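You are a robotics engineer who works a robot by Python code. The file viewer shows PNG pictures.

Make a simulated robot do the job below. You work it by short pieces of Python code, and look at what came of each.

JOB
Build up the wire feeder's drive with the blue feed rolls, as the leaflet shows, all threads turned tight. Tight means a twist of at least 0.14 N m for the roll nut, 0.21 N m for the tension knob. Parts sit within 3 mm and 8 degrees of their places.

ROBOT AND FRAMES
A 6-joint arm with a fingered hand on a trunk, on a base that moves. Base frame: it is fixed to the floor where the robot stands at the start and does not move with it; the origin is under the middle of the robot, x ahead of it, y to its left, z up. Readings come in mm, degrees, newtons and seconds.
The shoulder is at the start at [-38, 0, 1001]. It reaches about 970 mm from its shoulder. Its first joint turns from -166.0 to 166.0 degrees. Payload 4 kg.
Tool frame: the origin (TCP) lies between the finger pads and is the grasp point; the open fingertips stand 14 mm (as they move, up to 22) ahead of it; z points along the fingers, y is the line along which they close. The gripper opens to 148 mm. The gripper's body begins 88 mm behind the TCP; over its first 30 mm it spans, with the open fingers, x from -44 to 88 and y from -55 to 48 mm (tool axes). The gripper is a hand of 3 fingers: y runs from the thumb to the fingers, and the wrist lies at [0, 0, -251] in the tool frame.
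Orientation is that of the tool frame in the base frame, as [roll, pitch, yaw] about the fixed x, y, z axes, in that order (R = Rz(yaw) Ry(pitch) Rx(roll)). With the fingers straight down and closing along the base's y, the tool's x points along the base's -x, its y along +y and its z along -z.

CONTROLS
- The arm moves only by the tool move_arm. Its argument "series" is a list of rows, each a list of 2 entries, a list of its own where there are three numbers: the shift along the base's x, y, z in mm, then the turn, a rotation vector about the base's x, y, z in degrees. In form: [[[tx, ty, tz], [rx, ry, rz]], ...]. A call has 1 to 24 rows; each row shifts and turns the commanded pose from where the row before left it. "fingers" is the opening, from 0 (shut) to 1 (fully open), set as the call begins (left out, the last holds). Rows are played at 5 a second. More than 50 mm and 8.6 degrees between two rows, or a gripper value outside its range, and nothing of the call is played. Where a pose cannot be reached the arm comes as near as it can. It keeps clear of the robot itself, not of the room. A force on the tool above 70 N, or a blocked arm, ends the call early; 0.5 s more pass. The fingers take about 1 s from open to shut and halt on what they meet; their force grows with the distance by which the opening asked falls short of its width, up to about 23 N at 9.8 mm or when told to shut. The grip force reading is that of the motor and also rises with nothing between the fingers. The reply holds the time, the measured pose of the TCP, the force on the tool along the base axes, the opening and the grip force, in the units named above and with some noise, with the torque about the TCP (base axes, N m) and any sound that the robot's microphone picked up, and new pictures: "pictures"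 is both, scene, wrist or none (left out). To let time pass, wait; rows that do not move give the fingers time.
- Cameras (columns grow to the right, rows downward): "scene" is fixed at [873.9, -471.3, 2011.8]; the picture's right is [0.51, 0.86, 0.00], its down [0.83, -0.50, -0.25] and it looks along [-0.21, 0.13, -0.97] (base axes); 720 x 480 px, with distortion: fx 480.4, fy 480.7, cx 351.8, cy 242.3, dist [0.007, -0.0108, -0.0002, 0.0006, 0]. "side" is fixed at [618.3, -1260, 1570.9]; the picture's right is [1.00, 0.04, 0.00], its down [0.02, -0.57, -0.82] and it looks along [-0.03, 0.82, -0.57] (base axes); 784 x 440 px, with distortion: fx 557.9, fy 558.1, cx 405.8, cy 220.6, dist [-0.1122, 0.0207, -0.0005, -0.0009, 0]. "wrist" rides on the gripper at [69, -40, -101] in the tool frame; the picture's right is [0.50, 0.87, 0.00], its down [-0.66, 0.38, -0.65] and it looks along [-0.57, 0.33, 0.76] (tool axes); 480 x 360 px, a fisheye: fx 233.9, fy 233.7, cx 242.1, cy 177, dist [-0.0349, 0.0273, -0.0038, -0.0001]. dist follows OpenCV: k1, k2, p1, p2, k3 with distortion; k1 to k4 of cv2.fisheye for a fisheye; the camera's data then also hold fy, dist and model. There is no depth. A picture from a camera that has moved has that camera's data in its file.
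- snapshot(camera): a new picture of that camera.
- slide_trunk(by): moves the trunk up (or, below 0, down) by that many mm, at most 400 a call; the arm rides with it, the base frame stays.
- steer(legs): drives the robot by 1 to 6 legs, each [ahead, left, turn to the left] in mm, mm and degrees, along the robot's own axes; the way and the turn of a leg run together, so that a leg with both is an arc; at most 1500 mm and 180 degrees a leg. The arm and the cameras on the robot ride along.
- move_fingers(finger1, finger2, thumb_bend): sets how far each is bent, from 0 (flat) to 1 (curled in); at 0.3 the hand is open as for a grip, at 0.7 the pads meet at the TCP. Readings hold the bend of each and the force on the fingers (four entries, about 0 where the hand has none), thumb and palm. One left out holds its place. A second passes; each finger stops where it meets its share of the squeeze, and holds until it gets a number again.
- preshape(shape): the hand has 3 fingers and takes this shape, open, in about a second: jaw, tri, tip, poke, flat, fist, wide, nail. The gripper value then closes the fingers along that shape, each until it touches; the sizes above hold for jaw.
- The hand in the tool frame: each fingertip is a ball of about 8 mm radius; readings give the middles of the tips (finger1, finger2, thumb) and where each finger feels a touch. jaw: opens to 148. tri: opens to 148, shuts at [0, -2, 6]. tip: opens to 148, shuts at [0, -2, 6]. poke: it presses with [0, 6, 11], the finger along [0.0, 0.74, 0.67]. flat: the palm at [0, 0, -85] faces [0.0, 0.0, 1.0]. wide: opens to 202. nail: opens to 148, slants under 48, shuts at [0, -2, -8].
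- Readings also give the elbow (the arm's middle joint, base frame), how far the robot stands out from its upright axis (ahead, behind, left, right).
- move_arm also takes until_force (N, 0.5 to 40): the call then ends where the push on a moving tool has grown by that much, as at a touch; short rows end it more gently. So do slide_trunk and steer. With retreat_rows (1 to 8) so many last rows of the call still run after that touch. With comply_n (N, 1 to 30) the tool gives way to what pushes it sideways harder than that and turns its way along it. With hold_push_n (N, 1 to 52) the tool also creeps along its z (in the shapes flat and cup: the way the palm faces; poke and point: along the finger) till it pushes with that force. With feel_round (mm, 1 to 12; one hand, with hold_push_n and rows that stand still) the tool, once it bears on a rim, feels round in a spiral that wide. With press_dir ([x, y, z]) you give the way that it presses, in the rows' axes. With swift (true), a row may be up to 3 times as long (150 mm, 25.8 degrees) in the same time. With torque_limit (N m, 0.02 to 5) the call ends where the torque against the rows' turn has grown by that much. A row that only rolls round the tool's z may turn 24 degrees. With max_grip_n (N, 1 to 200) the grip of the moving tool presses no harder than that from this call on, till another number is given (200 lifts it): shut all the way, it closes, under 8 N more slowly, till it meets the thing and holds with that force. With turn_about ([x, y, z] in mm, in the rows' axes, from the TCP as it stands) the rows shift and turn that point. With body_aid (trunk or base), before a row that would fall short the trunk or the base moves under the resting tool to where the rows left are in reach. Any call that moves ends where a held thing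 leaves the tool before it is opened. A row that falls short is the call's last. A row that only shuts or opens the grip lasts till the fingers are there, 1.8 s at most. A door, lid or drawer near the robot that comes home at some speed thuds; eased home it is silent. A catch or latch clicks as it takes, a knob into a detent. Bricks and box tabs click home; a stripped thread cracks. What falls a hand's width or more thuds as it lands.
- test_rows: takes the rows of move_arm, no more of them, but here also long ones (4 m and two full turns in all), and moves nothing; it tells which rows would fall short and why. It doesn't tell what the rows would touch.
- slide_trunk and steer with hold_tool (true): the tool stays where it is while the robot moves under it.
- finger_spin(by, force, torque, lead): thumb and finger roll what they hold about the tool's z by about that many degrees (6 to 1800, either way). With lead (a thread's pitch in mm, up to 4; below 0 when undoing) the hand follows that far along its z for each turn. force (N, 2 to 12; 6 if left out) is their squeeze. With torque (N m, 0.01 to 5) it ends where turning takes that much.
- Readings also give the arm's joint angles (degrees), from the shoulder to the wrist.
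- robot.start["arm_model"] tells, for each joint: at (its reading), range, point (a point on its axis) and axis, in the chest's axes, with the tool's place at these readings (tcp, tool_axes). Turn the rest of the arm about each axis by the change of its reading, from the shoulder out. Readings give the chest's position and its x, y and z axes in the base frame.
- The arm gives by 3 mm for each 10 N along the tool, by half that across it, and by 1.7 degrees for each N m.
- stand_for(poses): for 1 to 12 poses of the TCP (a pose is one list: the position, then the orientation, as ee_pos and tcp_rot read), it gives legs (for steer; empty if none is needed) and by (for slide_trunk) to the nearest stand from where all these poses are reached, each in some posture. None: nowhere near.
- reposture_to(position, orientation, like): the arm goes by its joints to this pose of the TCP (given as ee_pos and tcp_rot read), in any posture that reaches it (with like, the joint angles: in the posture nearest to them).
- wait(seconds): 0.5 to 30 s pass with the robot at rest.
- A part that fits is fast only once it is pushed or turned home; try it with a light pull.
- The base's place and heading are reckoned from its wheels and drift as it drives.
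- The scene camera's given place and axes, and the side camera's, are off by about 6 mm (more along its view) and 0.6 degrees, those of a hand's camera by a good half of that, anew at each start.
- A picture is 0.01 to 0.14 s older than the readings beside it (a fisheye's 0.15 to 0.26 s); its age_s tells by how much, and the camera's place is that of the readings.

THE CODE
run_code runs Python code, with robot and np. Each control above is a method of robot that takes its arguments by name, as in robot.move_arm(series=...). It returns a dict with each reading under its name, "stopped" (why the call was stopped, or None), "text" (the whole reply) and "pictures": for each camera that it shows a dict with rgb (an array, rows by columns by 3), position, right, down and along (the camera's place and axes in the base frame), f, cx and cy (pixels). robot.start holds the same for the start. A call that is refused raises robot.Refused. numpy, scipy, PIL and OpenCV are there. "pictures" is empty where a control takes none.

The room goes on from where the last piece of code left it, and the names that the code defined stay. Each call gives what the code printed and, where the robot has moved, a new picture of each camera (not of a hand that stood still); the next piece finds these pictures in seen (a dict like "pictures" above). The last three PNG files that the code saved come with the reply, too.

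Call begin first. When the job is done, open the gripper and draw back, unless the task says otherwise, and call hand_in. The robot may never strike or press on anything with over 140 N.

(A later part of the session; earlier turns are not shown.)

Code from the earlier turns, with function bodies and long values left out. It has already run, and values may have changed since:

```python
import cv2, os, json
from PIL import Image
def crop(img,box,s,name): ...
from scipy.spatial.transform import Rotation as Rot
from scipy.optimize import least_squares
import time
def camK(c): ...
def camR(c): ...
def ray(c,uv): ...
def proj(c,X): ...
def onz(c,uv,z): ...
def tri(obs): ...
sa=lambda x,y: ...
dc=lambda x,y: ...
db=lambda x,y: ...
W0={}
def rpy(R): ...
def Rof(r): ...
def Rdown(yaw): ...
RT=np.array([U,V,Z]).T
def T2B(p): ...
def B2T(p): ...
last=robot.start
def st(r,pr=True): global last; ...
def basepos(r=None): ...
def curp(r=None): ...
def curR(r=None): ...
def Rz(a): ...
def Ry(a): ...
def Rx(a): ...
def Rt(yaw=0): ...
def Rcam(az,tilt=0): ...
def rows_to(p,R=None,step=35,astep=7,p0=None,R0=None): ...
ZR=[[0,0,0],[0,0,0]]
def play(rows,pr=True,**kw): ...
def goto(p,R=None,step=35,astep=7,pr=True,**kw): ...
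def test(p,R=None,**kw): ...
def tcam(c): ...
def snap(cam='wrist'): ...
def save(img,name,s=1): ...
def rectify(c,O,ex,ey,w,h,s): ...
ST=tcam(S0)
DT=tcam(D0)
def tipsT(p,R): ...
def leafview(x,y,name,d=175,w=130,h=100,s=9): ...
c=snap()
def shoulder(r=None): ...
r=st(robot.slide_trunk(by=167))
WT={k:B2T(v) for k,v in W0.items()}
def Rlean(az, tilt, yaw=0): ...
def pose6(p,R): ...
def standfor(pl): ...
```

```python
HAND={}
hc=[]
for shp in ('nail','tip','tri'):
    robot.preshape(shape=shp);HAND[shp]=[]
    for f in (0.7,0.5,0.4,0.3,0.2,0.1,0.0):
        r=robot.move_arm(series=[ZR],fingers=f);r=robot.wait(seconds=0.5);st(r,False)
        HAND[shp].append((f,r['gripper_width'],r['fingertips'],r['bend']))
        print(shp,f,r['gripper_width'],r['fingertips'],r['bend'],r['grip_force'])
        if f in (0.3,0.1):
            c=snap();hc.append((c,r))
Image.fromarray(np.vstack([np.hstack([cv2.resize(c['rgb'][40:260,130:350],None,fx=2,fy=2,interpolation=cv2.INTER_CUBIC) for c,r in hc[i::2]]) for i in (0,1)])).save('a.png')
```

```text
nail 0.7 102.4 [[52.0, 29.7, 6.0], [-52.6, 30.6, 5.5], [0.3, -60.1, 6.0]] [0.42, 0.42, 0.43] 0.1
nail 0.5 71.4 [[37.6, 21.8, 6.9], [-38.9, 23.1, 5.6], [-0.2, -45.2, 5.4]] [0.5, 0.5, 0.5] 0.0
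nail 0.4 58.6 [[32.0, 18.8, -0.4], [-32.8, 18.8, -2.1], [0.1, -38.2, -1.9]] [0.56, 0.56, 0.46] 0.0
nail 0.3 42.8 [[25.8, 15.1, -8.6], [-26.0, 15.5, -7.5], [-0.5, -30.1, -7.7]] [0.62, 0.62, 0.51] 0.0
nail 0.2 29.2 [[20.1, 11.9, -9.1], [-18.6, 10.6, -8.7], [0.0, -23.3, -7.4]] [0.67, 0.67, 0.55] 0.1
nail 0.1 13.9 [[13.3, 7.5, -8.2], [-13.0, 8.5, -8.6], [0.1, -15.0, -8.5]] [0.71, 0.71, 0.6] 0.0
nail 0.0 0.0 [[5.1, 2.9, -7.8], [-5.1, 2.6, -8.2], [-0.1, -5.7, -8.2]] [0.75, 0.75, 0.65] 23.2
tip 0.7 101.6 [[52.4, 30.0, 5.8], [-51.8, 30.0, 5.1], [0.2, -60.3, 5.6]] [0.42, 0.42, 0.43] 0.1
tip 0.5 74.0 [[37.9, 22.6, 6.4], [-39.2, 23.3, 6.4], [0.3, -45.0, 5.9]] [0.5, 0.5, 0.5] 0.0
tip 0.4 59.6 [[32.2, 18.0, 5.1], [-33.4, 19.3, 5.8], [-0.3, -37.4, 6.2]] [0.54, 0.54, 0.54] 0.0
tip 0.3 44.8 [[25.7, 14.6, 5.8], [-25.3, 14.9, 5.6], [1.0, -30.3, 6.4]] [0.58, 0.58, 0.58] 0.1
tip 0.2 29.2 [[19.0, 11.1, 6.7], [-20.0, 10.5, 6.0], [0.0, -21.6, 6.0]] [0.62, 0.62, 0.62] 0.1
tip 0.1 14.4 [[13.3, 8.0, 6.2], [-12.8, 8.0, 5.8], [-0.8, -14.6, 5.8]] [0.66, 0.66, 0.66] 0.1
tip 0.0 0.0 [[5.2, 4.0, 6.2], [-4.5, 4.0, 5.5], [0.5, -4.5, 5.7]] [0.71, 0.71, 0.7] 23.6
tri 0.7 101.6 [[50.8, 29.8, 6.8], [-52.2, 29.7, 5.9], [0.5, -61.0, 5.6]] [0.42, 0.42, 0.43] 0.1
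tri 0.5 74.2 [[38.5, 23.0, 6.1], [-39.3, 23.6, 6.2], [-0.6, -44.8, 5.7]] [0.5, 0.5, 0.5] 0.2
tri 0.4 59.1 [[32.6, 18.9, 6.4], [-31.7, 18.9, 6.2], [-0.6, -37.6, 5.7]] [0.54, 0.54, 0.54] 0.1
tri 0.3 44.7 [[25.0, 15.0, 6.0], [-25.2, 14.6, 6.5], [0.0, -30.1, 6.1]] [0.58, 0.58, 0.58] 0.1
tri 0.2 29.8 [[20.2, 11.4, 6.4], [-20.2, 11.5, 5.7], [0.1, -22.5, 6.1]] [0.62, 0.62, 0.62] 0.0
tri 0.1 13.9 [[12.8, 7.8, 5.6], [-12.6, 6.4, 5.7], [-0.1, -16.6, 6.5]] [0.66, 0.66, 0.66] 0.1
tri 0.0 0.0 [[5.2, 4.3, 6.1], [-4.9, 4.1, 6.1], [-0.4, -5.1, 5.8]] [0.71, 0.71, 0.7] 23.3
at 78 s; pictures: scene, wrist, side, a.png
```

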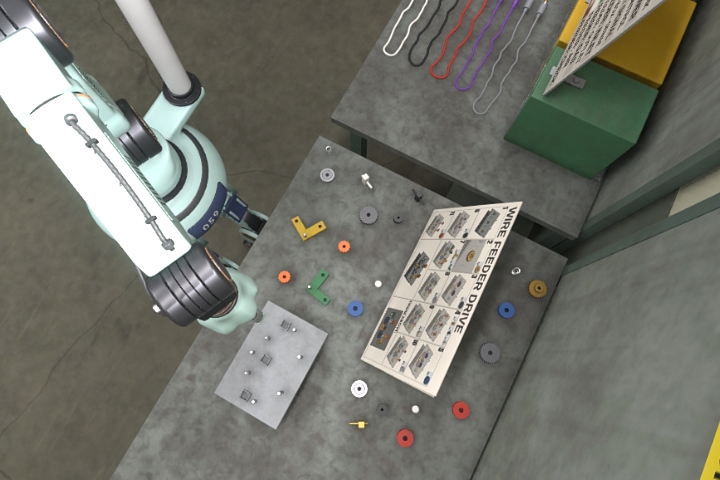

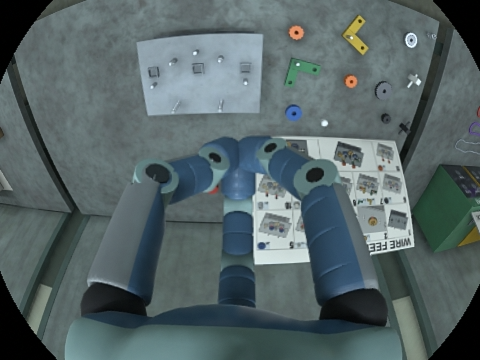

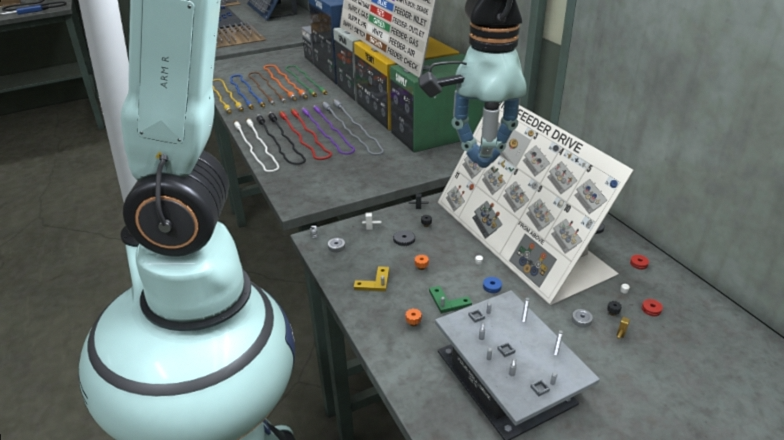

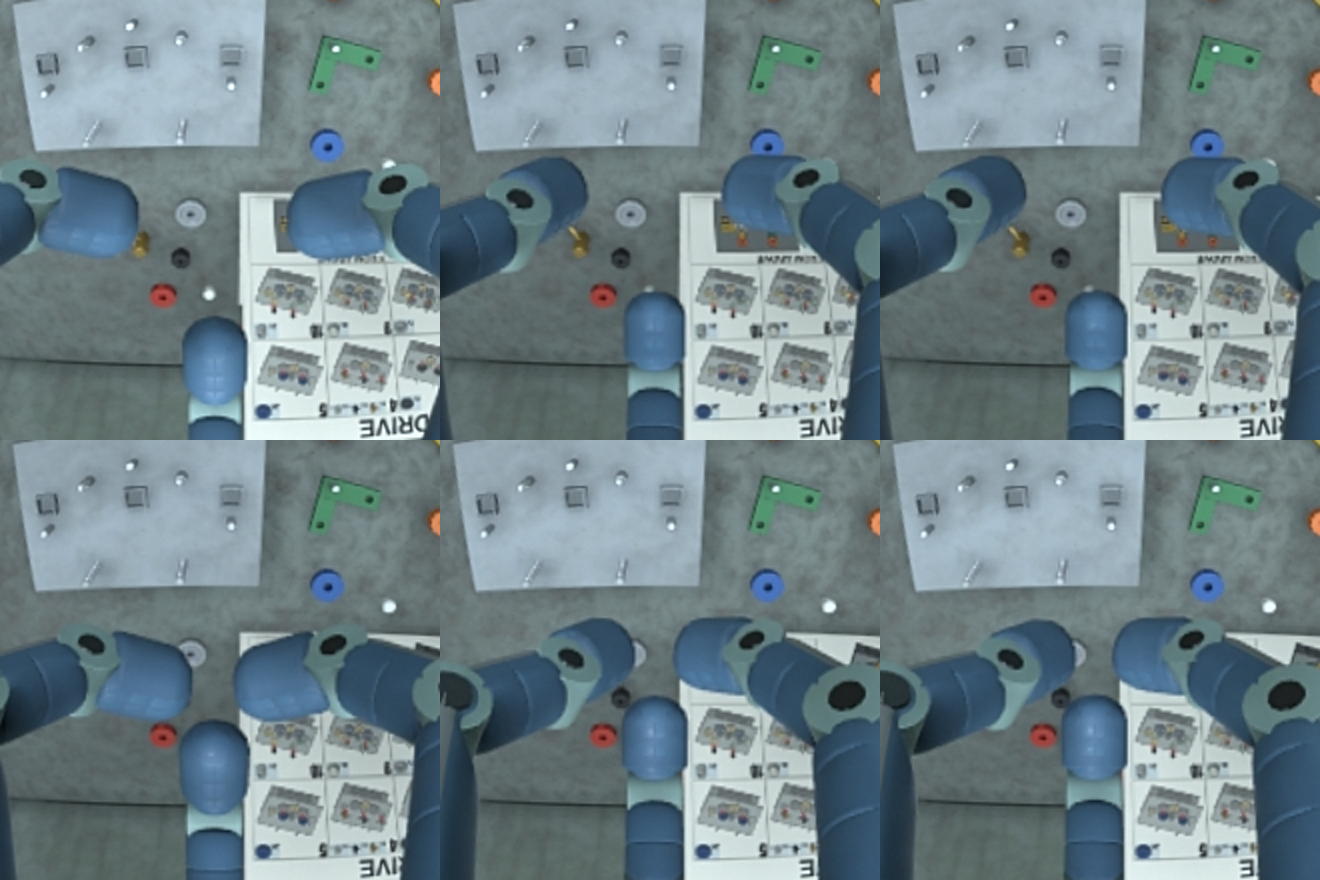

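```python
robot.preshape(shape='tri')
st(robot.move_arm(series=[ZR],fingers=1.0),False)
def turn_to(p,yaw,tilt=0,**kw):
    # go via the yaw range that joint 7 allows (no wrap)
    y0=curyaw()
    n=int(np.ceil(abs(yaw-y0)/150));p0=curp()
    for i in range(1,max(n,1)+1):
        f=i/max(n,1)
        r=goto(p0+(np.array(p)-p0)*f,Rcam(y0+(yaw-y0)*f+30,tilt*f),pr=(f==1),astep=8,**kw)
    return r
def curyaw():
    R=curR();y=np.degrees(np.arctan2(-R[1,0],-R[0,0]))
    return y-360 if y>85 else y
def shot(n=1):
    r=robot.wait(seconds=0.5);st(r,False)
    cs=[snap() for i in range(n)];c=cs[0]
    if n>1: c['rgb']=np.mean([k['rgb'] for k in cs],0).round().astype(np.uint8)
    c['p']=curp();c['R']=curR();c['tips']=np.array(last['fingertips']);return c
CAL=[]
for p,yaw,tilt in [([380,-680,960],-30,0),([330,-600,930],-30,0),([360,-620,950],45,0),([400,-700,1000],10,-15),([350,-660,940],-100,0),([380,-620,1000],-100,-15),([330,-640,940],-160,0),([300,-640,940],-220,0),([340,-700,1000],-220,-15),([340,-640,1000],-60,15)]:
    turn_to(p,yaw,tilt);CAL.append(shot(2));print(last['joint angles'])
Image.fromarray(np.vstack([np.hstack([c['rgb'] for c in CAL[i:i+3]]) for i in (0,3,6)])).save('a.png')
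```

```text
t 82.1 T [ 380.44 -681.14  959.5 ] rot [179.9, -0.3, -179.5] F [0.2, 0.7, -0.5] M [-0.01, -0.01, -0.03] w 147.1 g 0.0 stop None
[-0.7, 28.6, 0.0, 110.7, 0.2, 37.1, -59.4]
t 83.6 T [ 328.28 -600.04  927.8 ] rot [-179.6, 0.2, -179.5] F [0.3, 0.0, -0.2] M [-0.02, -0.02, 0.01] w 147.1 g 0.0 stop None
[-11.9, 28.2, 0.0, 119.7, -2.2, 28.4, -46.1]
t 86.6 T [ 361.35 -619.17  950.  ] rot [179.9, -0.1, -104.4] F [0.2, 0.7, -0.2] M [-0.03, 0.04, -0.02] w 147.1 g 0.2 stop None
[-8.7, 28.1, 0.0, 114.1, -1.0, 34.1, -125.4]
t 88.6 T [ 397.64 -699.62 1001.3 ] rot [-172.5, -13.0, -140.1] F [-0.3, 1.2, -0.4] M [-0.03, 0.01, -0.04] w 147.1 g 0.0 stop None
[-3.1, 32.8, 0.0, 95.3, -10.5, 60.4, -90.8]
t 92.3 T [ 350.63 -660.21  937.9 ] rot [179.8, 0.0, 110.4] F [-0.2, -0.4, -0.6] M [0.01, -0.01, 0.0] w 147.1 g 0.1 stop None
[-3.6, 27.9, 0.0, 117.3, -0.5, 30.7, 14.0]
t 93.9 T [ 381.07 -619.18 1003.  ] rot [-172.4, -12.7, 109.3] F [-0.2, 0.3, 0.3] M [0.01, 0.04, -0.02] w 147.1 g 0.1 stop None
[-1.0, 27.3, 0.0, 105.3, 18.2, 49.9, -1.2]
t 96.4 T [ 329.13 -641.16  939.6 ] rot [-179.7, 0.2, 50.8] F [-0.3, -0.2, -0.5] M [0.03, 0.0, -0.01] w 147.1 g 0.0 stop None
[-6.2, 26.3, 0.0, 120.8, -0.3, 29.3, 76.2]
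t 98.9 T [ 300.17 -640.47  939.1 ] rot [-179.9, 0.0, -9.9] F [-0.3, 0.0, 0.7] M [0.0, -0.01, -0.01] w 147.1 g 0.0 stop None
[-7.0, 23.5, 0.0, 126.6, -1.0, 25.9, 138.2]
t 100.4 T [ 338.66 -700.05  999.8 ] rot [-172.5, -13.1, -10.4] F [-0.2, 0.0, -0.2] M [-0.01, 0.01, 0.0] w 147.1 g 0.0 stop None
[0.0, 13.5, 0.0, 130.5, -9.7, 17.5, 139.1]
t 106.0 T [ 340.13 -640.22 1000.7 ] rot [172.3, 13.3, 149.3] F [-0.7, -0.2, -0.1] M [0.03, 0.01, -0.02] w 147.1 g 0.0 stop None
[-12.5, 15.3, 0.0, 127.3, -27.6, 24.9, 7.1]
at 107 s; pictures: scene, wrist, side, a.png
```

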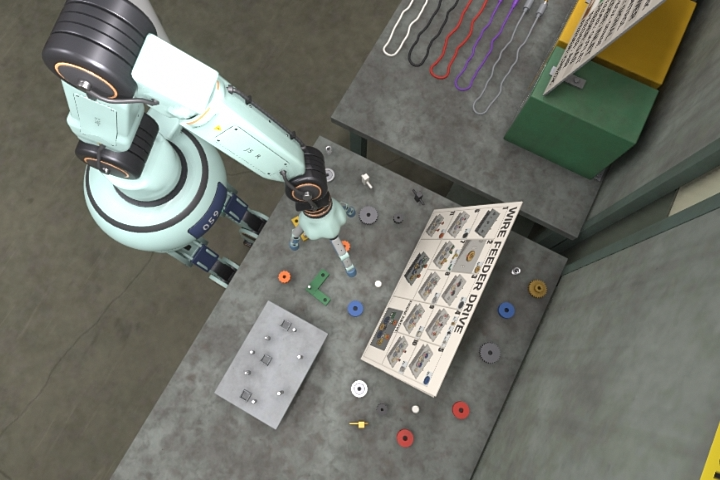

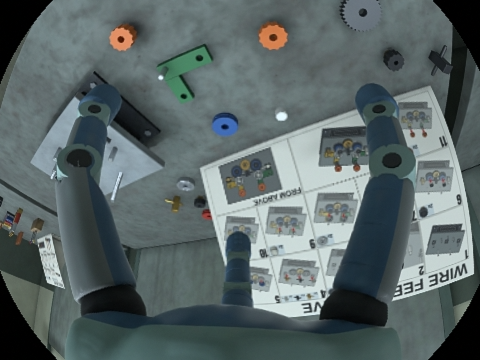

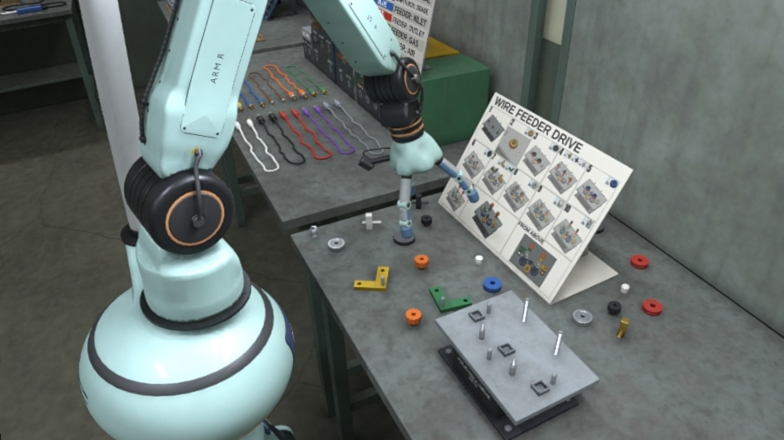

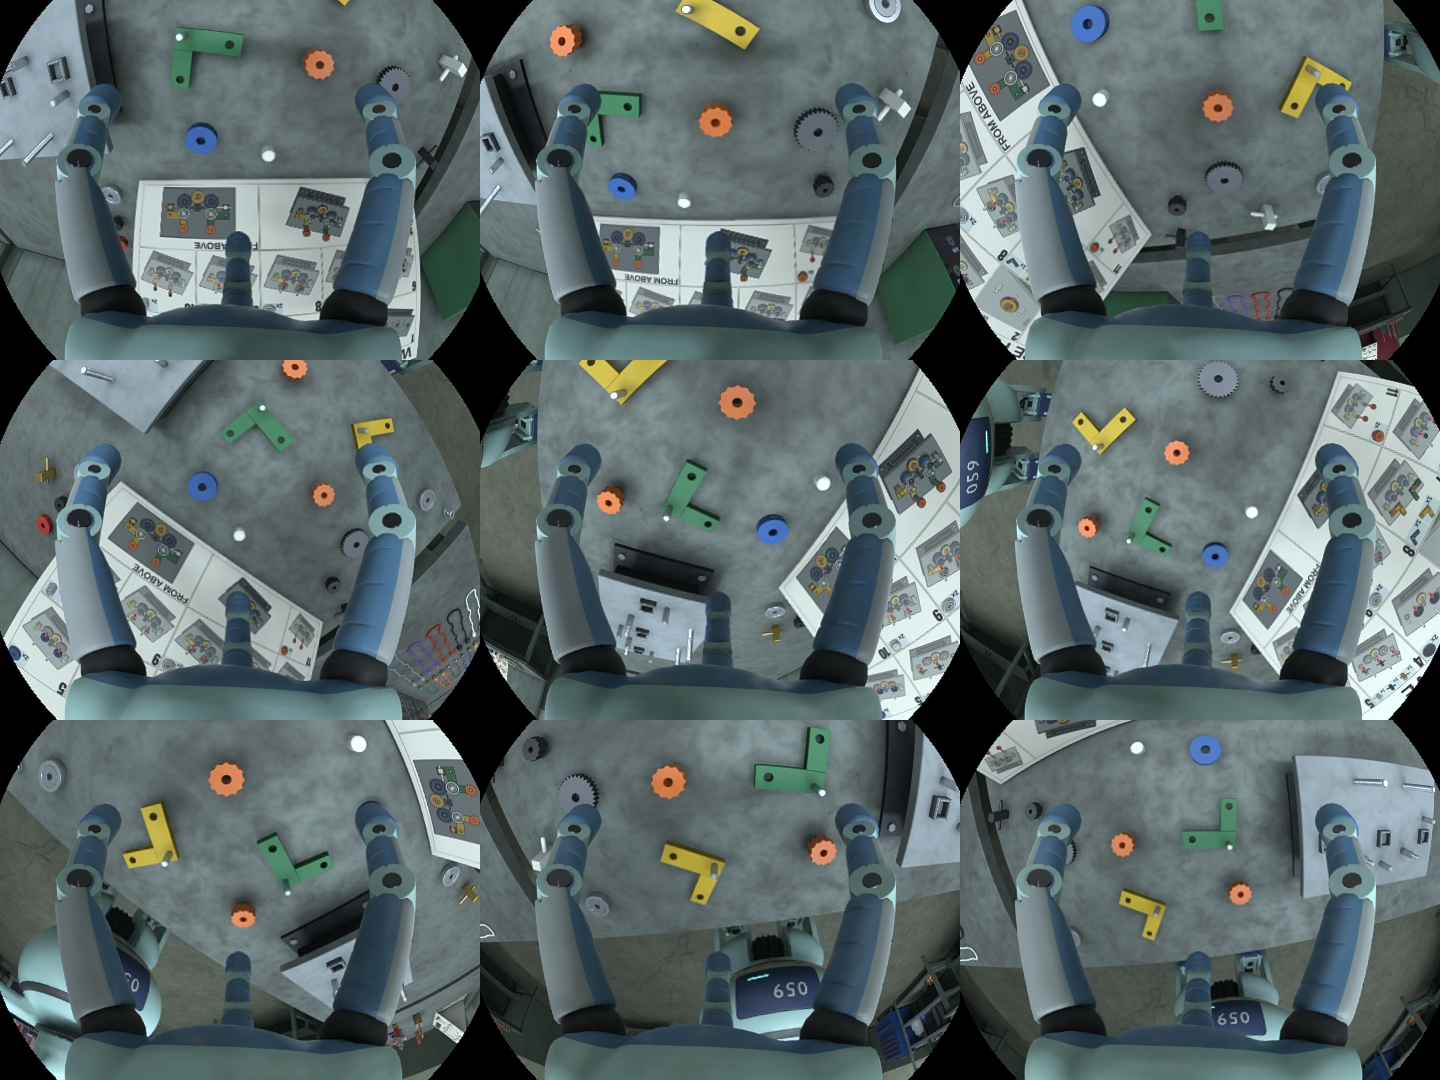

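```python
c=CAL[0]
RC0=np.mean([camR(c)@c['R'] for c in CAL],0);u_,s_,v_=np.linalg.svd(RC0);RC0=u_@v_   # rows: cam axes in tool
PC0=np.mean([c['R'].T@(c['position']-c['p']) for c in CAL],0);print(RC0,PC0)
print(np.array([c['R'].T@(c['position']-c['p']) for c in CAL]))
EXT=np.zeros(6)
def fix(c,e=None):
    e=EXT if e is None else e
    if 'pos0' not in c: c['pos0']=c['position'].copy();c['R0']=camR(c).copy()
    d=dict(c);Rtool=c['R0'].T@RC0
    d['position']=c['pos0']+Rtool@e[:3]
    Rc=Rot.from_rotvec(e[3:],degrees=True).as_matrix()@c['R0']
    d['right'],d['down'],d['along']=Rc
    return d
def ortho(c,u0,v0,w,h,z,s):
    # picture: right = -v, up = +u ; (u0,v0) is the centre
    return rectify(c,[u0+h/2,v0+w/2,z],[0,-1,0],[-1,0,0],w,h,s)
HM=np.ones((360,480),np.uint8)*255
for poly in ([(45,150),(70,95),(95,75),(125,90),(112,170),(150,300),(60,330)],[(350,90),(380,75),(405,95),(425,150),(420,330),(320,310),(362,170)],[(218,225),(258,225),(260,310),(215,310)],[(0,360),(60,305),(240,295),(420,305),(480,360)]):
    cv2.fillPoly(HM,[np.array(poly)],0)
yy,xx=np.mgrid[:360,:480];HM[np.hypot(xx-242,yy-177)>235]=0
def prep(c,u0,v0,w,h,z,s):
    im=ortho(c,u0,v0,w,h,z,s).astype(np.float32)
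    m=ortho({**c,'rgb':HM},u0,v0,w,h,z,s)>250
    g=im.mean(2);sat=im.max(2)-im.min(2)
    m&=(sat<30)&(g>55)&(g<165)
    g=np.log(g+5);g=cv2.GaussianBlur(g,(0,0),1.0)-cv2.GaussianBlur(g,(0,0),6)
    return g,m
def matches(C,z,u0=340,v0=-620,w=420,h=360,s=1,hp=16,sr=10):
    G=[prep(c,u0,v0,w,h,z,s) for c in C];out=[]
    for i in range(len(C)):
        for j in range(i+1,len(C)):
            for y in range(hp+sr,int(h*s)-hp-sr,18):
                for x in range(hp+sr,int(w*s)-hp-sr,18):
                    if not(G[i][1][y-hp-4:y+hp+5,x-hp-4:x+hp+5].all() and G[j][1][y-hp-4:y+hp+5,x-hp-4:x+hp+5].all()): continue
                    res=cv2.matchTemplate(G[j][0][y-hp-sr:y+hp+sr+1,x-hp-sr:x+hp+sr+1],G[i][0][y-hp:y+hp+1,x-hp:x+hp+1],cv2.TM_CCOEFF_NORMED)
                    _,mx,_,(a,b)=cv2.minMaxLoc(res)
                    if mx<0.75 or a in(0,2*sr) or b in (0,2*sr): continue
                    dx=.5*(res[b,a-1]-res[b,a+1])/(res[b,a-1]-2*mx+res[b,a+1]);dy=.5*(res[b-1,a]-res[b+1,a])/(res[b-1,a]-2*mx+res[b+1,a])
                    X=lambda x,y:np.array([u0+h/2-(y+.5)/s,v0+w/2-(x+.5)/s,z])
                    out.append((i,j,*proj(C[i],X(x,y)),*proj(C[j],X(x+a-sr+dx,y+b-sr+dy))))
    return np.array(out)
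zt=813.
for it in range(2):
    M=matches([fix(c) for c in CAL],zt);print(len(M))
    def resid(x):
        C=[fix(c,x[:6]) for c in CAL];A=np.zeros((len(M),3));B=A.copy()
        for k,c in enumerate(C):
            m=M[:,0]==k
            if m.sum()>0:A[m]=onz(c,M[m,2:4],x[6])
            m=M[:,1]==k
            if m.sum()>0:B[m]=onz(c,M[m,4:6],x[6])
        return (A-B)[:,:2].ravel()
    s_=least_squares(resid,np.r_[EXT,zt],loss='soft_l1',f_scale=0.3)
    EXT=s_.x[:6];zt=s_.x[6];print(s_.x,np.median(np.abs(s_.fun)),np.std(s_.fun))
    print('sd',np.sqrt(np.diag(np.linalg.inv(s_.jac.T@s_.jac)))*0.4)
F=s_.fun.reshape(-1,2)
for k in range(len(CAL)):
    e=np.r_[F[M[:,0]==k],-F[M[:,1]==k]];print(k,len(e),np.median(e,0) if len(e) else None)
```

```text
[[ 0.5   0.87 -0.  ]
 [-0.66  0.38 -0.65]
 [-0.57  0.33  0.76]] [ 68.89 -39.62 -99.85]
[[  68.18  -38.83 -101.51]
 [  70.25  -39.93  -99.16]
 [  70.09  -39.57  -99.98]
 [  68.36  -40.54  -99.12]
 [  67.93  -39.56 -101.67]
 [  68.42  -39.73  -99.31]
 [  68.67  -39.59  -98.53]
 [  67.44  -39.5   -99.13]
 [  70.04  -38.66  -99.89]
 [  69.54  -40.27 -100.22]]
2074
[  3.54   3.02  -0.27   0.03   0.03   0.6  816.19] 0.5473498187707833 0.7729543869227649
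sd [0.07 0.07 0.11 0.02 0.01 0.01 0.09]
2079
[  3.5    3.06  -0.26   0.02   0.04   0.6  816.26] 0.540610168395375 0.7763076692502998
sd [0.07 0.07 0.11 0.01 0.01 0.01 0.09]
0 361 [1.13 0.61]
1 442 [-0.13  0.31]
2 458 [ 0.39 -0.31]
3 539 [-0.12  0.67]
4 402 [-0.1  -0.72]
5 524 [-0.23 -0.12]
6 327 [0.1  0.54]
7 214 [-0.41  0.54]
8 518 [ 0.51 -0.94]
9 373 [-0.75 -0.37]
at 107 s; pictures: none, as the robot has not moved
```

```python
r=robot.snapshot(camera='wrist');print(r['text']);print(r.keys())
print(np.array([Rot.from_matrix(camR(c)@c['R']@RC0.T).as_rotvec(degrees=True) for c in CAL]))
def fix2(c,e):
    d=dict(c);d['position']=c['p']+c['R']@(PC0+e[:3])
    d['right'],d['down'],d['along']=Rot.from_rotvec(e[3:],degrees=True).as_matrix()@RC0@c['R'].T
    return d
def fix3(c,e):
    d=fix(c,e);d['position']=c['p']+c['R']@(PC0+e[:3]);return d
for ff in (fix,fix2,fix3):
    def resid(x):
        C=[ff(c,x[:6]) for c in CAL];A=np.zeros((len(M),3));B=A.copy()
        for k,c in enumerate(C):
            m=M[:,0]==k
            if m.sum()>0:A[m]=onz(c,M[m,2:4],x[6])
            m=M[:,1]==k
            if m.sum()>0:B[m]=onz(c,M[m,4:6],x[6])
        return (A-B)[:,:2].ravel()
    s_=least_squares(resid,np.r_[EXT,zt],loss='soft_l1',f_scale=0.3);print(s_.x,np.median(np.abs(s_.fun)),np.std(s_.fun))
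```

```text
taken
dict_keys(['stopped', 'text', 'taken', 'pictures'])
[[-0.08  0.03  0.08]
 [ 0.04  0.05 -0.03]
 [ 0.07 -0.03  0.06]
 [ 0.15 -0.06 -0.07]
 [-0.05  0.01  0.02]
 [ 0.03 -0.01  0.11]
 [-0.08  0.03  0.02]
 [-0.01  0.04 -0.08]
 [-0.01 -0.04 -0.05]
 [-0.07 -0.03 -0.06]]
[  3.5    3.06  -0.26   0.02   0.04   0.6  816.26] 0.540610168395375 0.7763076692502998
[  2.06   3.26  -1.75  -0.12   0.11   0.04 820.22] 0.3428909765822823 0.6028426257626094
[  2.07   4.23  -0.55  -0.2    0.22   0.19 819.25] 0.49839071900314025 0.7728049109701598
at 107 s; pictures: none, as the robot has not moved
```

```python
EXT=np.array([2.06,3.26,-1.75,-0.12,0.11,0.04]);zt=820.2
def fix(c,e=None,dv=None):
    e=EXT if e is None else e
    p=c['p'];R=c['R']
    if dv is not None: p=p+dv[:3];R=Rot.from_rotvec(dv[3:],degrees=True).as_matrix()@R
    d=dict(c);d['position']=p+R@(PC0+e[:3])
    d['right'],d['down'],d['along']=Rot.from_rotvec(e[3:],degrees=True).as_matrix()@RC0@R.T
    return d
M=matches([fix(c) for c in CAL],zt);print(len(M))
N=len(CAL)
def resid(x):
    dv=x[7:].reshape(N,6)
    C=[fix(c,x[:6],dv[k]) for k,c in enumerate(CAL)];A=np.zeros((len(M),3));B=A.copy()
    for k,c in enumerate(C):
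        m=M[:,0]==k
        if m.sum()>0:A[m]=onz(c,M[m,2:4],x[6])
        m=M[:,1]==k
        if m.sum()>0:B[m]=onz(c,M[m,4:6],x[6])
    sc=np.mean([c['position'][2]-820 for c in C])/np.mean([c['position'][2]-x[6] for c in C])
    return np.r_[(A-B)[:,:2].ravel()*sc,(dv/[.3,.3,.3,.06,.06,.06]).ravel()*0.3]
s_=least_squares(resid,np.r_[EXT,zt,np.zeros(6*N)],loss='soft_l1',f_scale=0.4);print(s_.x[:7],np.median(np.abs(s_.fun[:-6*N])),np.std(s_.fun[:-6*N]))
print(s_.x[7:].reshape(N,6))
print('sd',np.sqrt(np.diag(np.linalg.inv(s_.jac.T@s_.jac)))[:7]*0.3)
```

```text
1929
[  1.47   2.6    5.86  -0.11  -0.11   0.13 812.64] 0.10800231114600692 0.234907248047548
[[ 0.05 -0.03 -0.08 -0.11 -0.07  0.03]
 [-0.25 -0.33 -0.02 -0.06 -0.07  0.04]
 [-0.54 -0.77  0.17  0.09 -0.07  0.05]
 [ 1.08  0.31 -0.52  0.03 -0.22 -0.05]
 [-0.01 -0.02  1.46  0.01 -0.14 -0.03]
 [ 0.59 -2.39 -0.63  0.04 -0.01  0.06]
 [ 0.52  0.03 -0.59  0.04 -0.11 -0.03]
 [ 0.34  0.74  0.09 -0.05 -0.16 -0.03]
 [-2.15  0.06 -0.12  0.01 -0.26 -0.07]
 [-1.61  0.95  0.06  0.03  0.01  0.05]]
sd [0.28 0.21 2.38 0.03 0.08 0.11 2.68]
at 107 s; pictures: none, as the robot has not moved
```

```python
turn_to([430,-575,900],-30,0,fingers=0.15)
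goto([430,-575,850],Rt(-30))
c=shot();save(fix(c)['rgb'],'a.png',2)
for i in range(2):
    r=play([[[0,0,-1.5],[0,0,0]]]*20,until_force=2.0)
    print(r['text'][:150],r['fingertips'],r['finger forces'])
    r=st(robot.wait(seconds=0.6));print(r['fingertips'],r['finger forces'])
    play([[[0,0,5],[0,0,0]]])
```

```text
t 108.1 T [ 430.58 -573.95  899.6 ] rot [-179.8, -0.3, -179.2] F [-1.0, 0.5, 0.2] M [0.0, -0.01, 0.02] w 57.7 g 0.0 stop None
t 109.0 T [ 429.6  -573.84  850.5 ] rot [179.8, -0.2, -179.2] F [-0.5, 0.2, -0.1] M [-0.01, 0.01, 0.01] w 22.6 g 0.1 stop None
t 112.5 T [ 431.68 -576.22  834.8 ] rot [179.8, -0.2, -179.2] F [0.0, 0.5, 1.0] M [0.01, -0.04, 0.0] w 22.1 g 0.0 stop stopped in row 12: the force on the tool changed by as much as was asked; the commanded pose now lies on the row's line, as far along as the tool got
t: 112.5
ee_pos: [664.4, -277.4, 834.8]
tcp_rot: [179.8, -0.2, -179.2]
wrist_force: [0.0, 0.5, 1.0]
ft_torque: [0.01, -0.04, 0.0]
gripper_width: 22.1
 [[16.5, 9.4, 5.3], [-16.1, 9.4, 6.0], [-0.2, -18.7, 6.5]] [0.1, 0.0, 0.0, 0.0, 0.0, 0.0]
t 113.1 T [ 429.72 -576.58  835.7 ] rot [179.8, -0.2, -179.2] F [-1.0, 0.3, 0.5] M [0.01, -0.02, -0.04] w 22.1 g 0.0 stop None
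[[16.5, 9.4, 5.3], [-16.1, 9.4, 6.0], [-0.2, -18.7, 6.5]] [0.1, 0.0, 0.0, 0.1, 0.1, 0.0]
t 113.7 T [ 430.28 -575.05  840.5 ] rot [179.8, -0.2, -179.2] F [0.7, 0.1, -0.9] M [-0.02, -0.01, -0.01] w 22.1 g 0.0 stop None
t 115.2 T [ 429.18 -575.34  835.6 ] rot [179.8, -0.2, -179.2] F [0.4, -0.1, 0.3] M [-0.01, 0.0, 0.0] w 22.1 g 0.0 stop stopped in row 5: the force on the tool changed by as much as was asked; the commanded pose now lies on the row's line, as far along as the tool got
t: 115.2
ee_pos: [661.8, -277.9, 835.6]
tcp_rot: [179.8, -0.2, -179.2]
wrist_force: [0.4, -0.1, 0.3]
ft_torque: [-0.01, 0.0, 0.0]
gripper_width: 22.1
 [[16.5, 9.4, 5.3], [-16.1, 9.4, 6.0], [-0.2, -18.7, 6.5]] [0.0, 0.0, 0.0, 0.1, 0.3, 0.0]
t 115.8 T [ 429.18 -575.34  835.6 ] rot [179.8, -0.2, -179.2] F [-0.8, 0.2, -0.6] M [0.0, 0.01, -0.03] w 22.1 g 0.2 stop None
[[16.5, 9.4, 5.3], [-16.1, 9.4, 6.0], [-0.2, -18.7, 6.5]] [0.0, 0.0, 0.0, 0.0, 0.4, 0.1]
t 116.4 T [ 428.79 -575.8   839.5 ] rot [179.8, -0.2, -179.2] F [0.2, -1.3, -0.4] M [-0.03, 0.0, 0.02] w 22.1 g 0.1 stop None
at 116 s; pictures: scene, wrist, side, a.png
```

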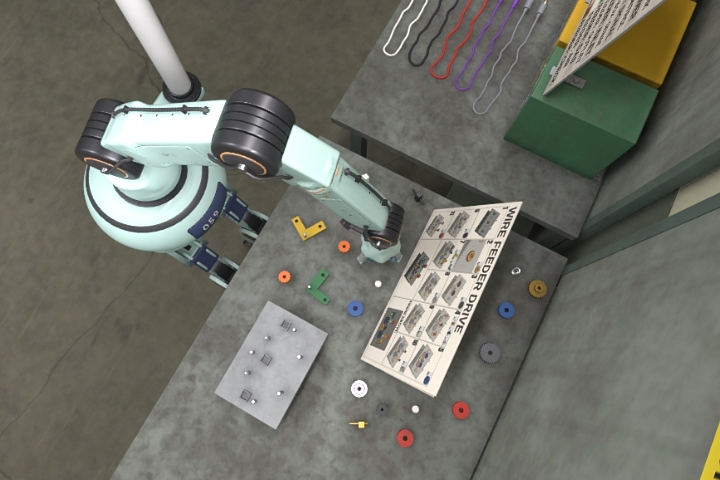

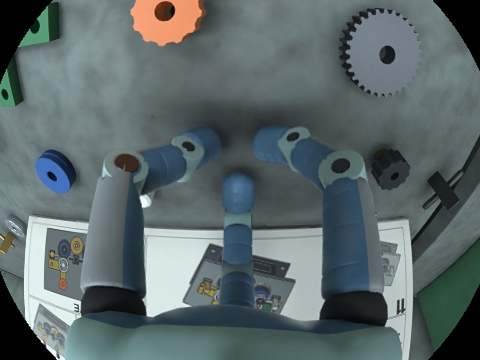

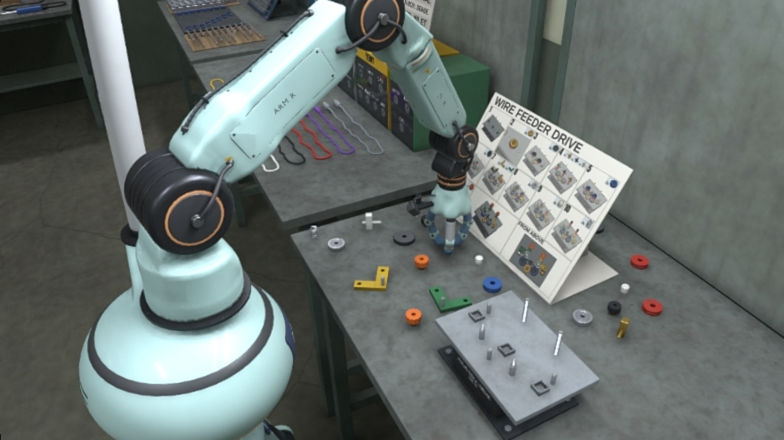

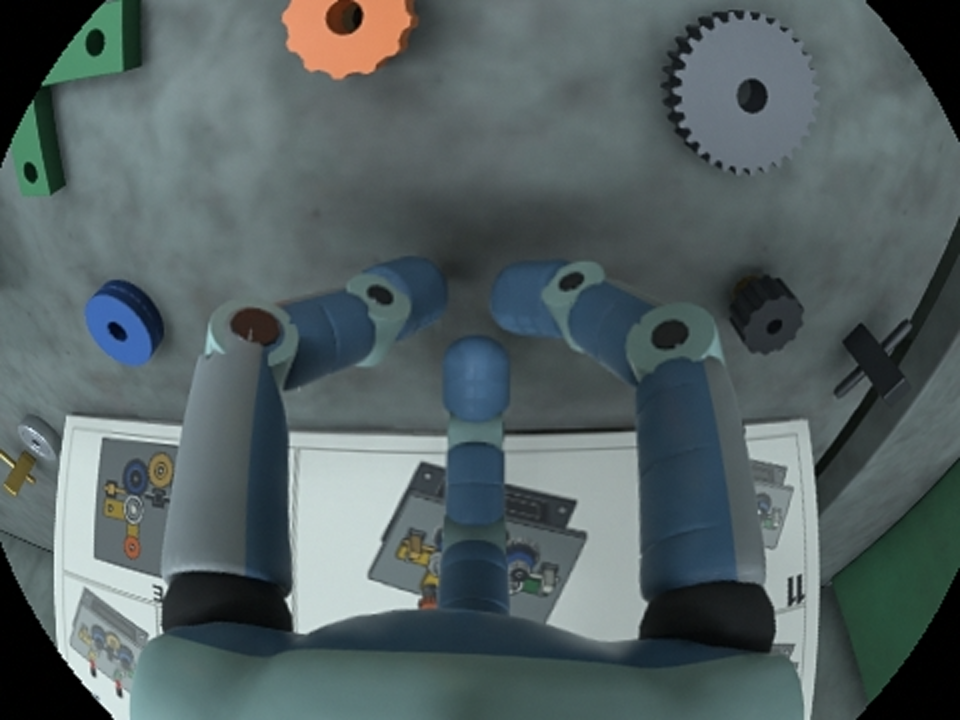

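```python
play([[[0,0,30],[0,0,0]]]*2)
A=[]
for i in range(6):
    r=robot.move_arm(series=[ZR]);c=snap();print(r['t'],B2T(r['ee_pos']),r['tcp_rot'],r['joint angles'],r['elbow'],c['position'])
for i in range(10):
    r=robot.move_arm(series=[[[0,0,1],[0,0,0]],[[0,0,-1],[0,0,0]]]);c=snap();print(r['t'],B2T(r['ee_pos']),r['tcp_rot'],r['joint angles'],r['elbow'],c['position'])
for i in range(6):
    r=robot.move_arm(series=[[[0,0,5],[0,0,0]],[[0,0,-5],[0,0,0]]]);c=snap();print(r['t'],B2T(r['ee_pos']),r['tcp_rot'],r['joint angles'],r['elbow'],c['position'])
st(r)
```

```text
t 117.2 T [ 430.07 -574.81  899.1 ] rot [179.8, -0.2, -179.2] F [-0.2, -0.6, 0.1] M [0.01, 0.01, -0.03] w 22.1 g 0.1 stop None
117.5 [ 430.17 -574.64  899.5 ] [179.8, -0.2, -179.2] [-12.1, 41.6, 0.0, 97.8, -1.0, 36.7, -47.2] [488.3, -443.1, 1404.4] [ 351.   -576.05 1000.  ]
117.8 [ 430.31 -574.61  899.4 ] [179.8, -0.2, -179.2] [-12.1, 41.6, 0.0, 97.8, -1.0, 36.7, -47.2] [492.0, -446.8, 1402.9] [ 351.08 -576.1   999.9 ]
118.1 [ 430.26 -574.69  899.4 ] [179.8, -0.2, -179.2] [-12.1, 41.6, 0.0, 97.8, -1.0, 36.7, -47.2] [492.0, -446.8, 1402.9] [ 351.   -576.05  999.8 ]
118.4 [ 430.26 -574.69  899.4 ] [179.8, -0.2, -179.2] [-12.1, 41.6, 0.0, 97.8, -1.0, 36.7, -47.2] [492.0, -446.8, 1402.9] [ 351.   -576.05  999.8 ]
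118.7 [ 430.26 -574.69  899.4 ] [179.8, -0.2, -179.2] [-12.1, 41.6, 0.0, 97.8, -1.0, 36.7, -47.2] [492.0, -446.8, 1402.9] [ 351.   -576.05  999.8 ]
119.0 [ 430.26 -574.69  899.4 ] [179.8, -0.2, -179.2] [-12.1, 41.6, 0.0, 97.8, -1.0, 36.7, -47.2] [492.0, -446.8, 1402.9] [ 351.   -576.05  999.8 ]
119.7 [ 429.3  -574.94  900.5 ] [179.8, -0.2, -179.2] [-12.1, 41.6, 0.0, 97.8, -1.0, 36.8, -47.2] [490.7, -444.1, 1406.9] [ 351.08 -576.1  1000.4 ]
120.5 [ 429.94 -575.43  900.8 ] [179.8, -0.2, -179.2] [-12.1, 41.5, 0.0, 97.9, -1.0, 36.7, -47.2] [490.7, -444.1, 1406.9] [ 349.32 -576.93 1000.  ]
120.9 [ 430.04 -575.26  900.7 ] [179.8, -0.2, -179.2] [-12.1, 41.5, 0.0, 97.9, -1.0, 36.7, -47.2] [490.7, -444.1, 1406.9] [ 349.38 -576.84 1000.  ]
121.4 [ 430.04 -575.26  900.7 ] [179.8, -0.2, -179.2] [-12.1, 41.5, 0.0, 97.9, -1.0, 36.7, -47.2] [490.7, -444.1, 1406.9] [ 349.38 -576.84 1000.  ]
122.0 [ 430.45 -575.74  900.3 ] [179.8, -0.2, -179.2] [-12.0, 41.5, 0.0, 97.8, -1.0, 36.7, -47.3] [490.7, -444.1, 1406.9] [ 351.07 -576.91  999.7 ]
122.7 [ 429.8  -575.47  899.2 ] [179.8, -0.2, -179.2] [-12.1, 41.6, 0.0, 97.9, -1.0, 36.7, -47.2] [490.7, -444.1, 1406.9] [ 348.96 -576.36  998.6 ]
123.4 [ 429.71 -575.42  899.2 ] [179.8, -0.2, -179.2] [-12.1, 41.6, 0.0, 97.9, -1.0, 36.7, -47.2] [490.7, -444.1, 1406.9] [ 348.96 -576.36  998.6 ]
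124.1 [ 429.53 -575.54  899.8 ] [179.8, -0.2, -179.2] [-12.1, 41.5, 0.0, 97.9, -1.0, 36.7, -47.2] [490.7, -444.1, 1406.9] [ 348.96 -576.36  999.1 ]
124.6 [ 429.58 -575.45  899.8 ] [179.8, -0.2, -179.2] [-12.1, 41.5, 0.0, 97.9, -1.0, 36.7, -47.2] [490.7, -444.1, 1406.9] [ 349.05 -576.41  999.1 ]
125.1 [ 429.53 -575.54  899.8 ] [179.8, -0.2, -179.2] [-12.1, 41.5, 0.0, 97.9, -1.0, 36.7, -47.2] [490.7, -444.1, 1406.9] [ 349.05 -576.41  999.1 ]
125.9 [ 428.88 -575.85  899.3 ] [179.8, -0.2, -179.2] [-12.1, 41.6, 0.0, 98.0, -1.0, 36.6, -47.2] [490.7, -444.1, 1406.9] [ 348.58 -576.61  998.2 ]
126.8 [ 430.18 -575.22  900.6 ] [179.8, -0.2, -179.2] [-12.0, 41.5, 0.0, 98.0, -1.0, 36.6, -47.3] [490.7, -444.1, 1406.9] [ 348.93 -577.39 1000.1 ]
127.6 [ 430.48 -575.29  900.5 ] [179.8, -0.2, -179.2] [-12.0, 41.5, 0.0, 98.0, -1.0, 36.6, -47.3] [490.7, -444.1, 1406.9] [ 349.11 -577.49 1000.  ]
128.4 [ 430.21 -575.36  900.4 ] [179.8, -0.2, -179.2] [-12.0, 41.5, 0.0, 98.0, -1.0, 36.6, -47.3] [490.7, -444.1, 1406.9] [ 348.88 -577.48  999.8 ]
129.2 [ 430.59 -575.12  900.3 ] [179.8, -0.2, -179.2] [-12.0, 41.6, 0.0, 97.9, -1.0, 36.7, -47.2] [490.7, -444.1, 1406.9] [ 349.26 -577.23  999.7 ]
130.0 [ 430.5  -575.65  900.4 ] [179.8, -0.2, -179.2] [-12.1, 41.6, 0.0, 97.9, -1.0, 36.7, -47.2] [490.7, -444.1, 1406.9] [ 350.34 -577.17  999.7 ]
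t 130.0 T [ 430.5  -575.65  900.4 ] rot [179.8, -0.2, -179.2] F [0.5, 0.0, 1.3] M [0.03, -0.03, -0.01] w 22.1 g 0.1 stop None
at 130 s; pictures: scene, wrist, side
```

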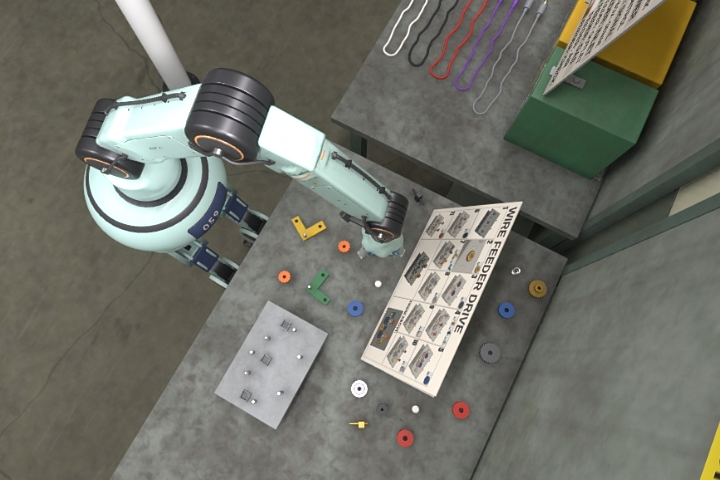

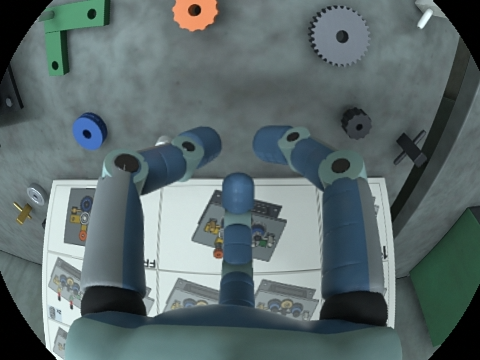

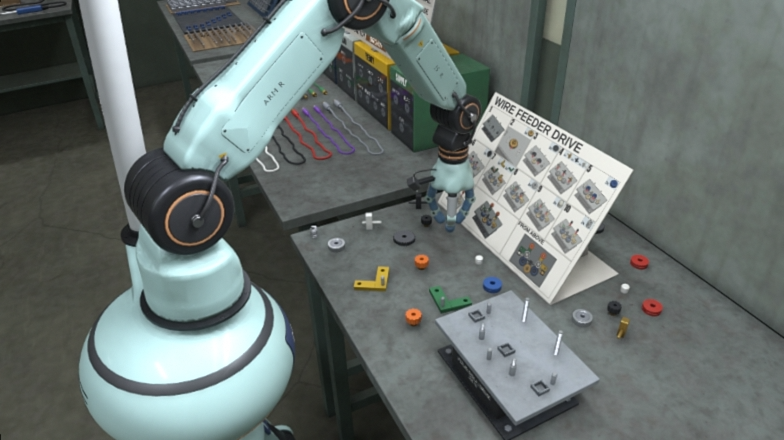

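```python
def resid2(x):
    dv=x[6:].reshape(N,6)
    C=[fix(c,x[:6],dv[k]) for k,c in enumerate(CAL)];A=np.zeros((len(M),3));B=A.copy()
    for k,c in enumerate(C):
        m=M[:,0]==k
        if m.sum()>0:A[m]=onz(c,M[m,2:4],820.3)
        m=M[:,1]==k
        if m.sum()>0:B[m]=onz(c,M[m,4:6],820.3)
    e=(A-B)[:,:2].ravel()/0.3;e=np.sign(e)*np.sqrt(2*(np.sqrt(1+e*e)-1))
    return np.r_[e*0.5,(dv/[.5,.5,.5,.15,.15,.15]).ravel()]
s_=least_squares(resid2,np.r_[EXT,np.zeros(6*N)]);print(s_.x[:6]);print(s_.x[6:].reshape(N,6));print('sd',np.sqrt(np.diag(np.linalg.inv(s_.jac.T@s_.jac)))[:6])
EXT=s_.x[:6].copy()
EP=curp();ER=curR()
def upd(r,rows=None,gain=0.35):
    global EP,ER
    mp=curp(r);mR=curR(r)
    if rows is not None and not r['stopped']:
        for t,w in rows:
            EP=EP+B2T(t);ER=Rot.from_rotvec(B2T(w),degrees=True).as_matrix()@ER
        dv=Rot.from_matrix(mR@ER.T).as_rotvec(degrees=True)
        if np.linalg.norm(mp-EP)<3 and np.linalg.norm(dv)<1.2:
            if np.linalg.norm(r['wrist_force'])<3:
                EP=EP+gain*(mp-EP);ER=Rot.from_rotvec(dv*gain,degrees=True).as_matrix()@ER
            return
    elif rows is not None and all(abs(t[0])+abs(t[1])+np.abs(w).sum()<1e-9 for t,w in rows) and np.linalg.norm((mp-EP)[:2])<3:
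        EP=np.r_[EP[:2],mp[2]];return
    EP=mp;ER=mR
def sync(r=None):
    global EP,ER
    if r is not None: st(r,False)
    EP=curp();ER=curR();return last
def show(r):
    print('t%.0f'%r['t'],'P',curp(r).round(1),'E',EP.round(1),'F',B2T(r['wrist_force']).round(1),'M',B2T(r['ft_torque']).round(2),'w',r['gripper_width'],'ff',r['finger forces'],('STOP '+r['stopped'][:140]) if r['stopped'] else '',*[l for l in r['text'].split('\n') if 'sound' in l or 'hear' in l or 'short' in l])
def play(rows,pr=True,**kw):
    while rows:
        ch=rows[:24];r=robot.move_arm(series=ch,**kw);rows=rows[24:]
        st(r,False);upd(r,ch)
        if r['stopped']: break
    if pr or r['stopped']: show(r)
    return r
def goto(p,R=None,step=35,astep=7,pr=True,**kw):
    return play(rows_to(p,R,step,astep,p0=EP,R0=ER),pr,**kw)
def rel(d,step=35,pr=True,**kw): return goto(EP+np.array(d,float),None,step,pr=pr,**kw)
def shot(n=1,w=0.5):
    r=robot.wait(seconds=w);st(r,False)
    cs=[snap() for i in range(n)];c=cs[0]
    if n>1: c['rgb']=np.mean([k['rgb'] for k in cs],0).round().astype(np.uint8)
    ok=np.linalg.norm(curp()-EP)<2.5
    c['p']=EP.copy() if ok else curp();c['R']=ER.copy() if ok else curR();c['tips']=np.array(last['fingertips']);c['rawpos']=c['position'];return fix(c)
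rel([-60,0,100],fingers=1.0)
goto([60,-330,1000],Rcam(0,0))
goto([10,-330,800],Rcam(0,25))
c=shot();save(c['rgb'][::-1,::-1],'a.png',2.5);cU=c
for v in (-100,-1100):
    for uu in (760,790,820):
        print(v,uu,standfor([(np.array([uu,v,830.]),Rt(-30))]))
```

```text
[ 1.5   2.37 -1.72 -0.12 -0.18  0.24]
[[ 0.24  0.34 -0.16 -0.08 -0.08  0.04]
 [-0.2  -0.15 -0.06 -0.05 -0.07  0.04]
 [-0.59 -0.3   0.11  0.1  -0.02  0.06]
 [-0.06 -0.39 -0.42  0.01 -0.18 -0.04]
 [ 0.09  0.06  1.36 -0.01 -0.16 -0.03]
 [-0.03 -0.44 -0.56  0.02  0.04  0.06]
 [ 0.34  0.07 -0.61  0.03 -0.11 -0.02]
 [ 0.17  0.8   0.04 -0.03 -0.11 -0.04]
 [-0.17 -0.05  0.01  0.03 -0.22 -0.06]
 [ 0.2   0.07  0.24  0.06 -0.04  0.06]]
sd [0.31 0.3  0.71 0.05 0.12 0.15]
t131 P [ 369.9 -576.1 1000.4] E [ 370.3 -575.8 1000.4] F [-0.5  0.8 -0.1] M [0.02 0.03 0.06] w 148.0 ff [0.0, 0.0, 0.1, 0.0, 0.0, 0.0] 
t134 P [  59.1 -330.4  999.2] E [  59.7 -330.1  999.7] F [-0.6 -0.2 -0.2] M [ 0.02 -0.01 -0.01] w 148.0 ff [0.1, 0.0, 0.1, 0.0, 0.0, 0.0] 
t136 P [  10.7 -329.5  799.6] E [  10.3 -329.8  799.9] F [ 0.5  0.2 -0.1] M [ 0.01 -0.01  0.01] w 148.0 ff [0.0, 0.0, 0.0, 0.1, 0.0, 0.0] 
-100 760 (142, 62, 0, -200.0)
-100 790 None
-100 820 None
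-1100 760 None
-1100 790 None
-1100 820 None
at 136 s; pictures: scene, wrist, side, a.png
```

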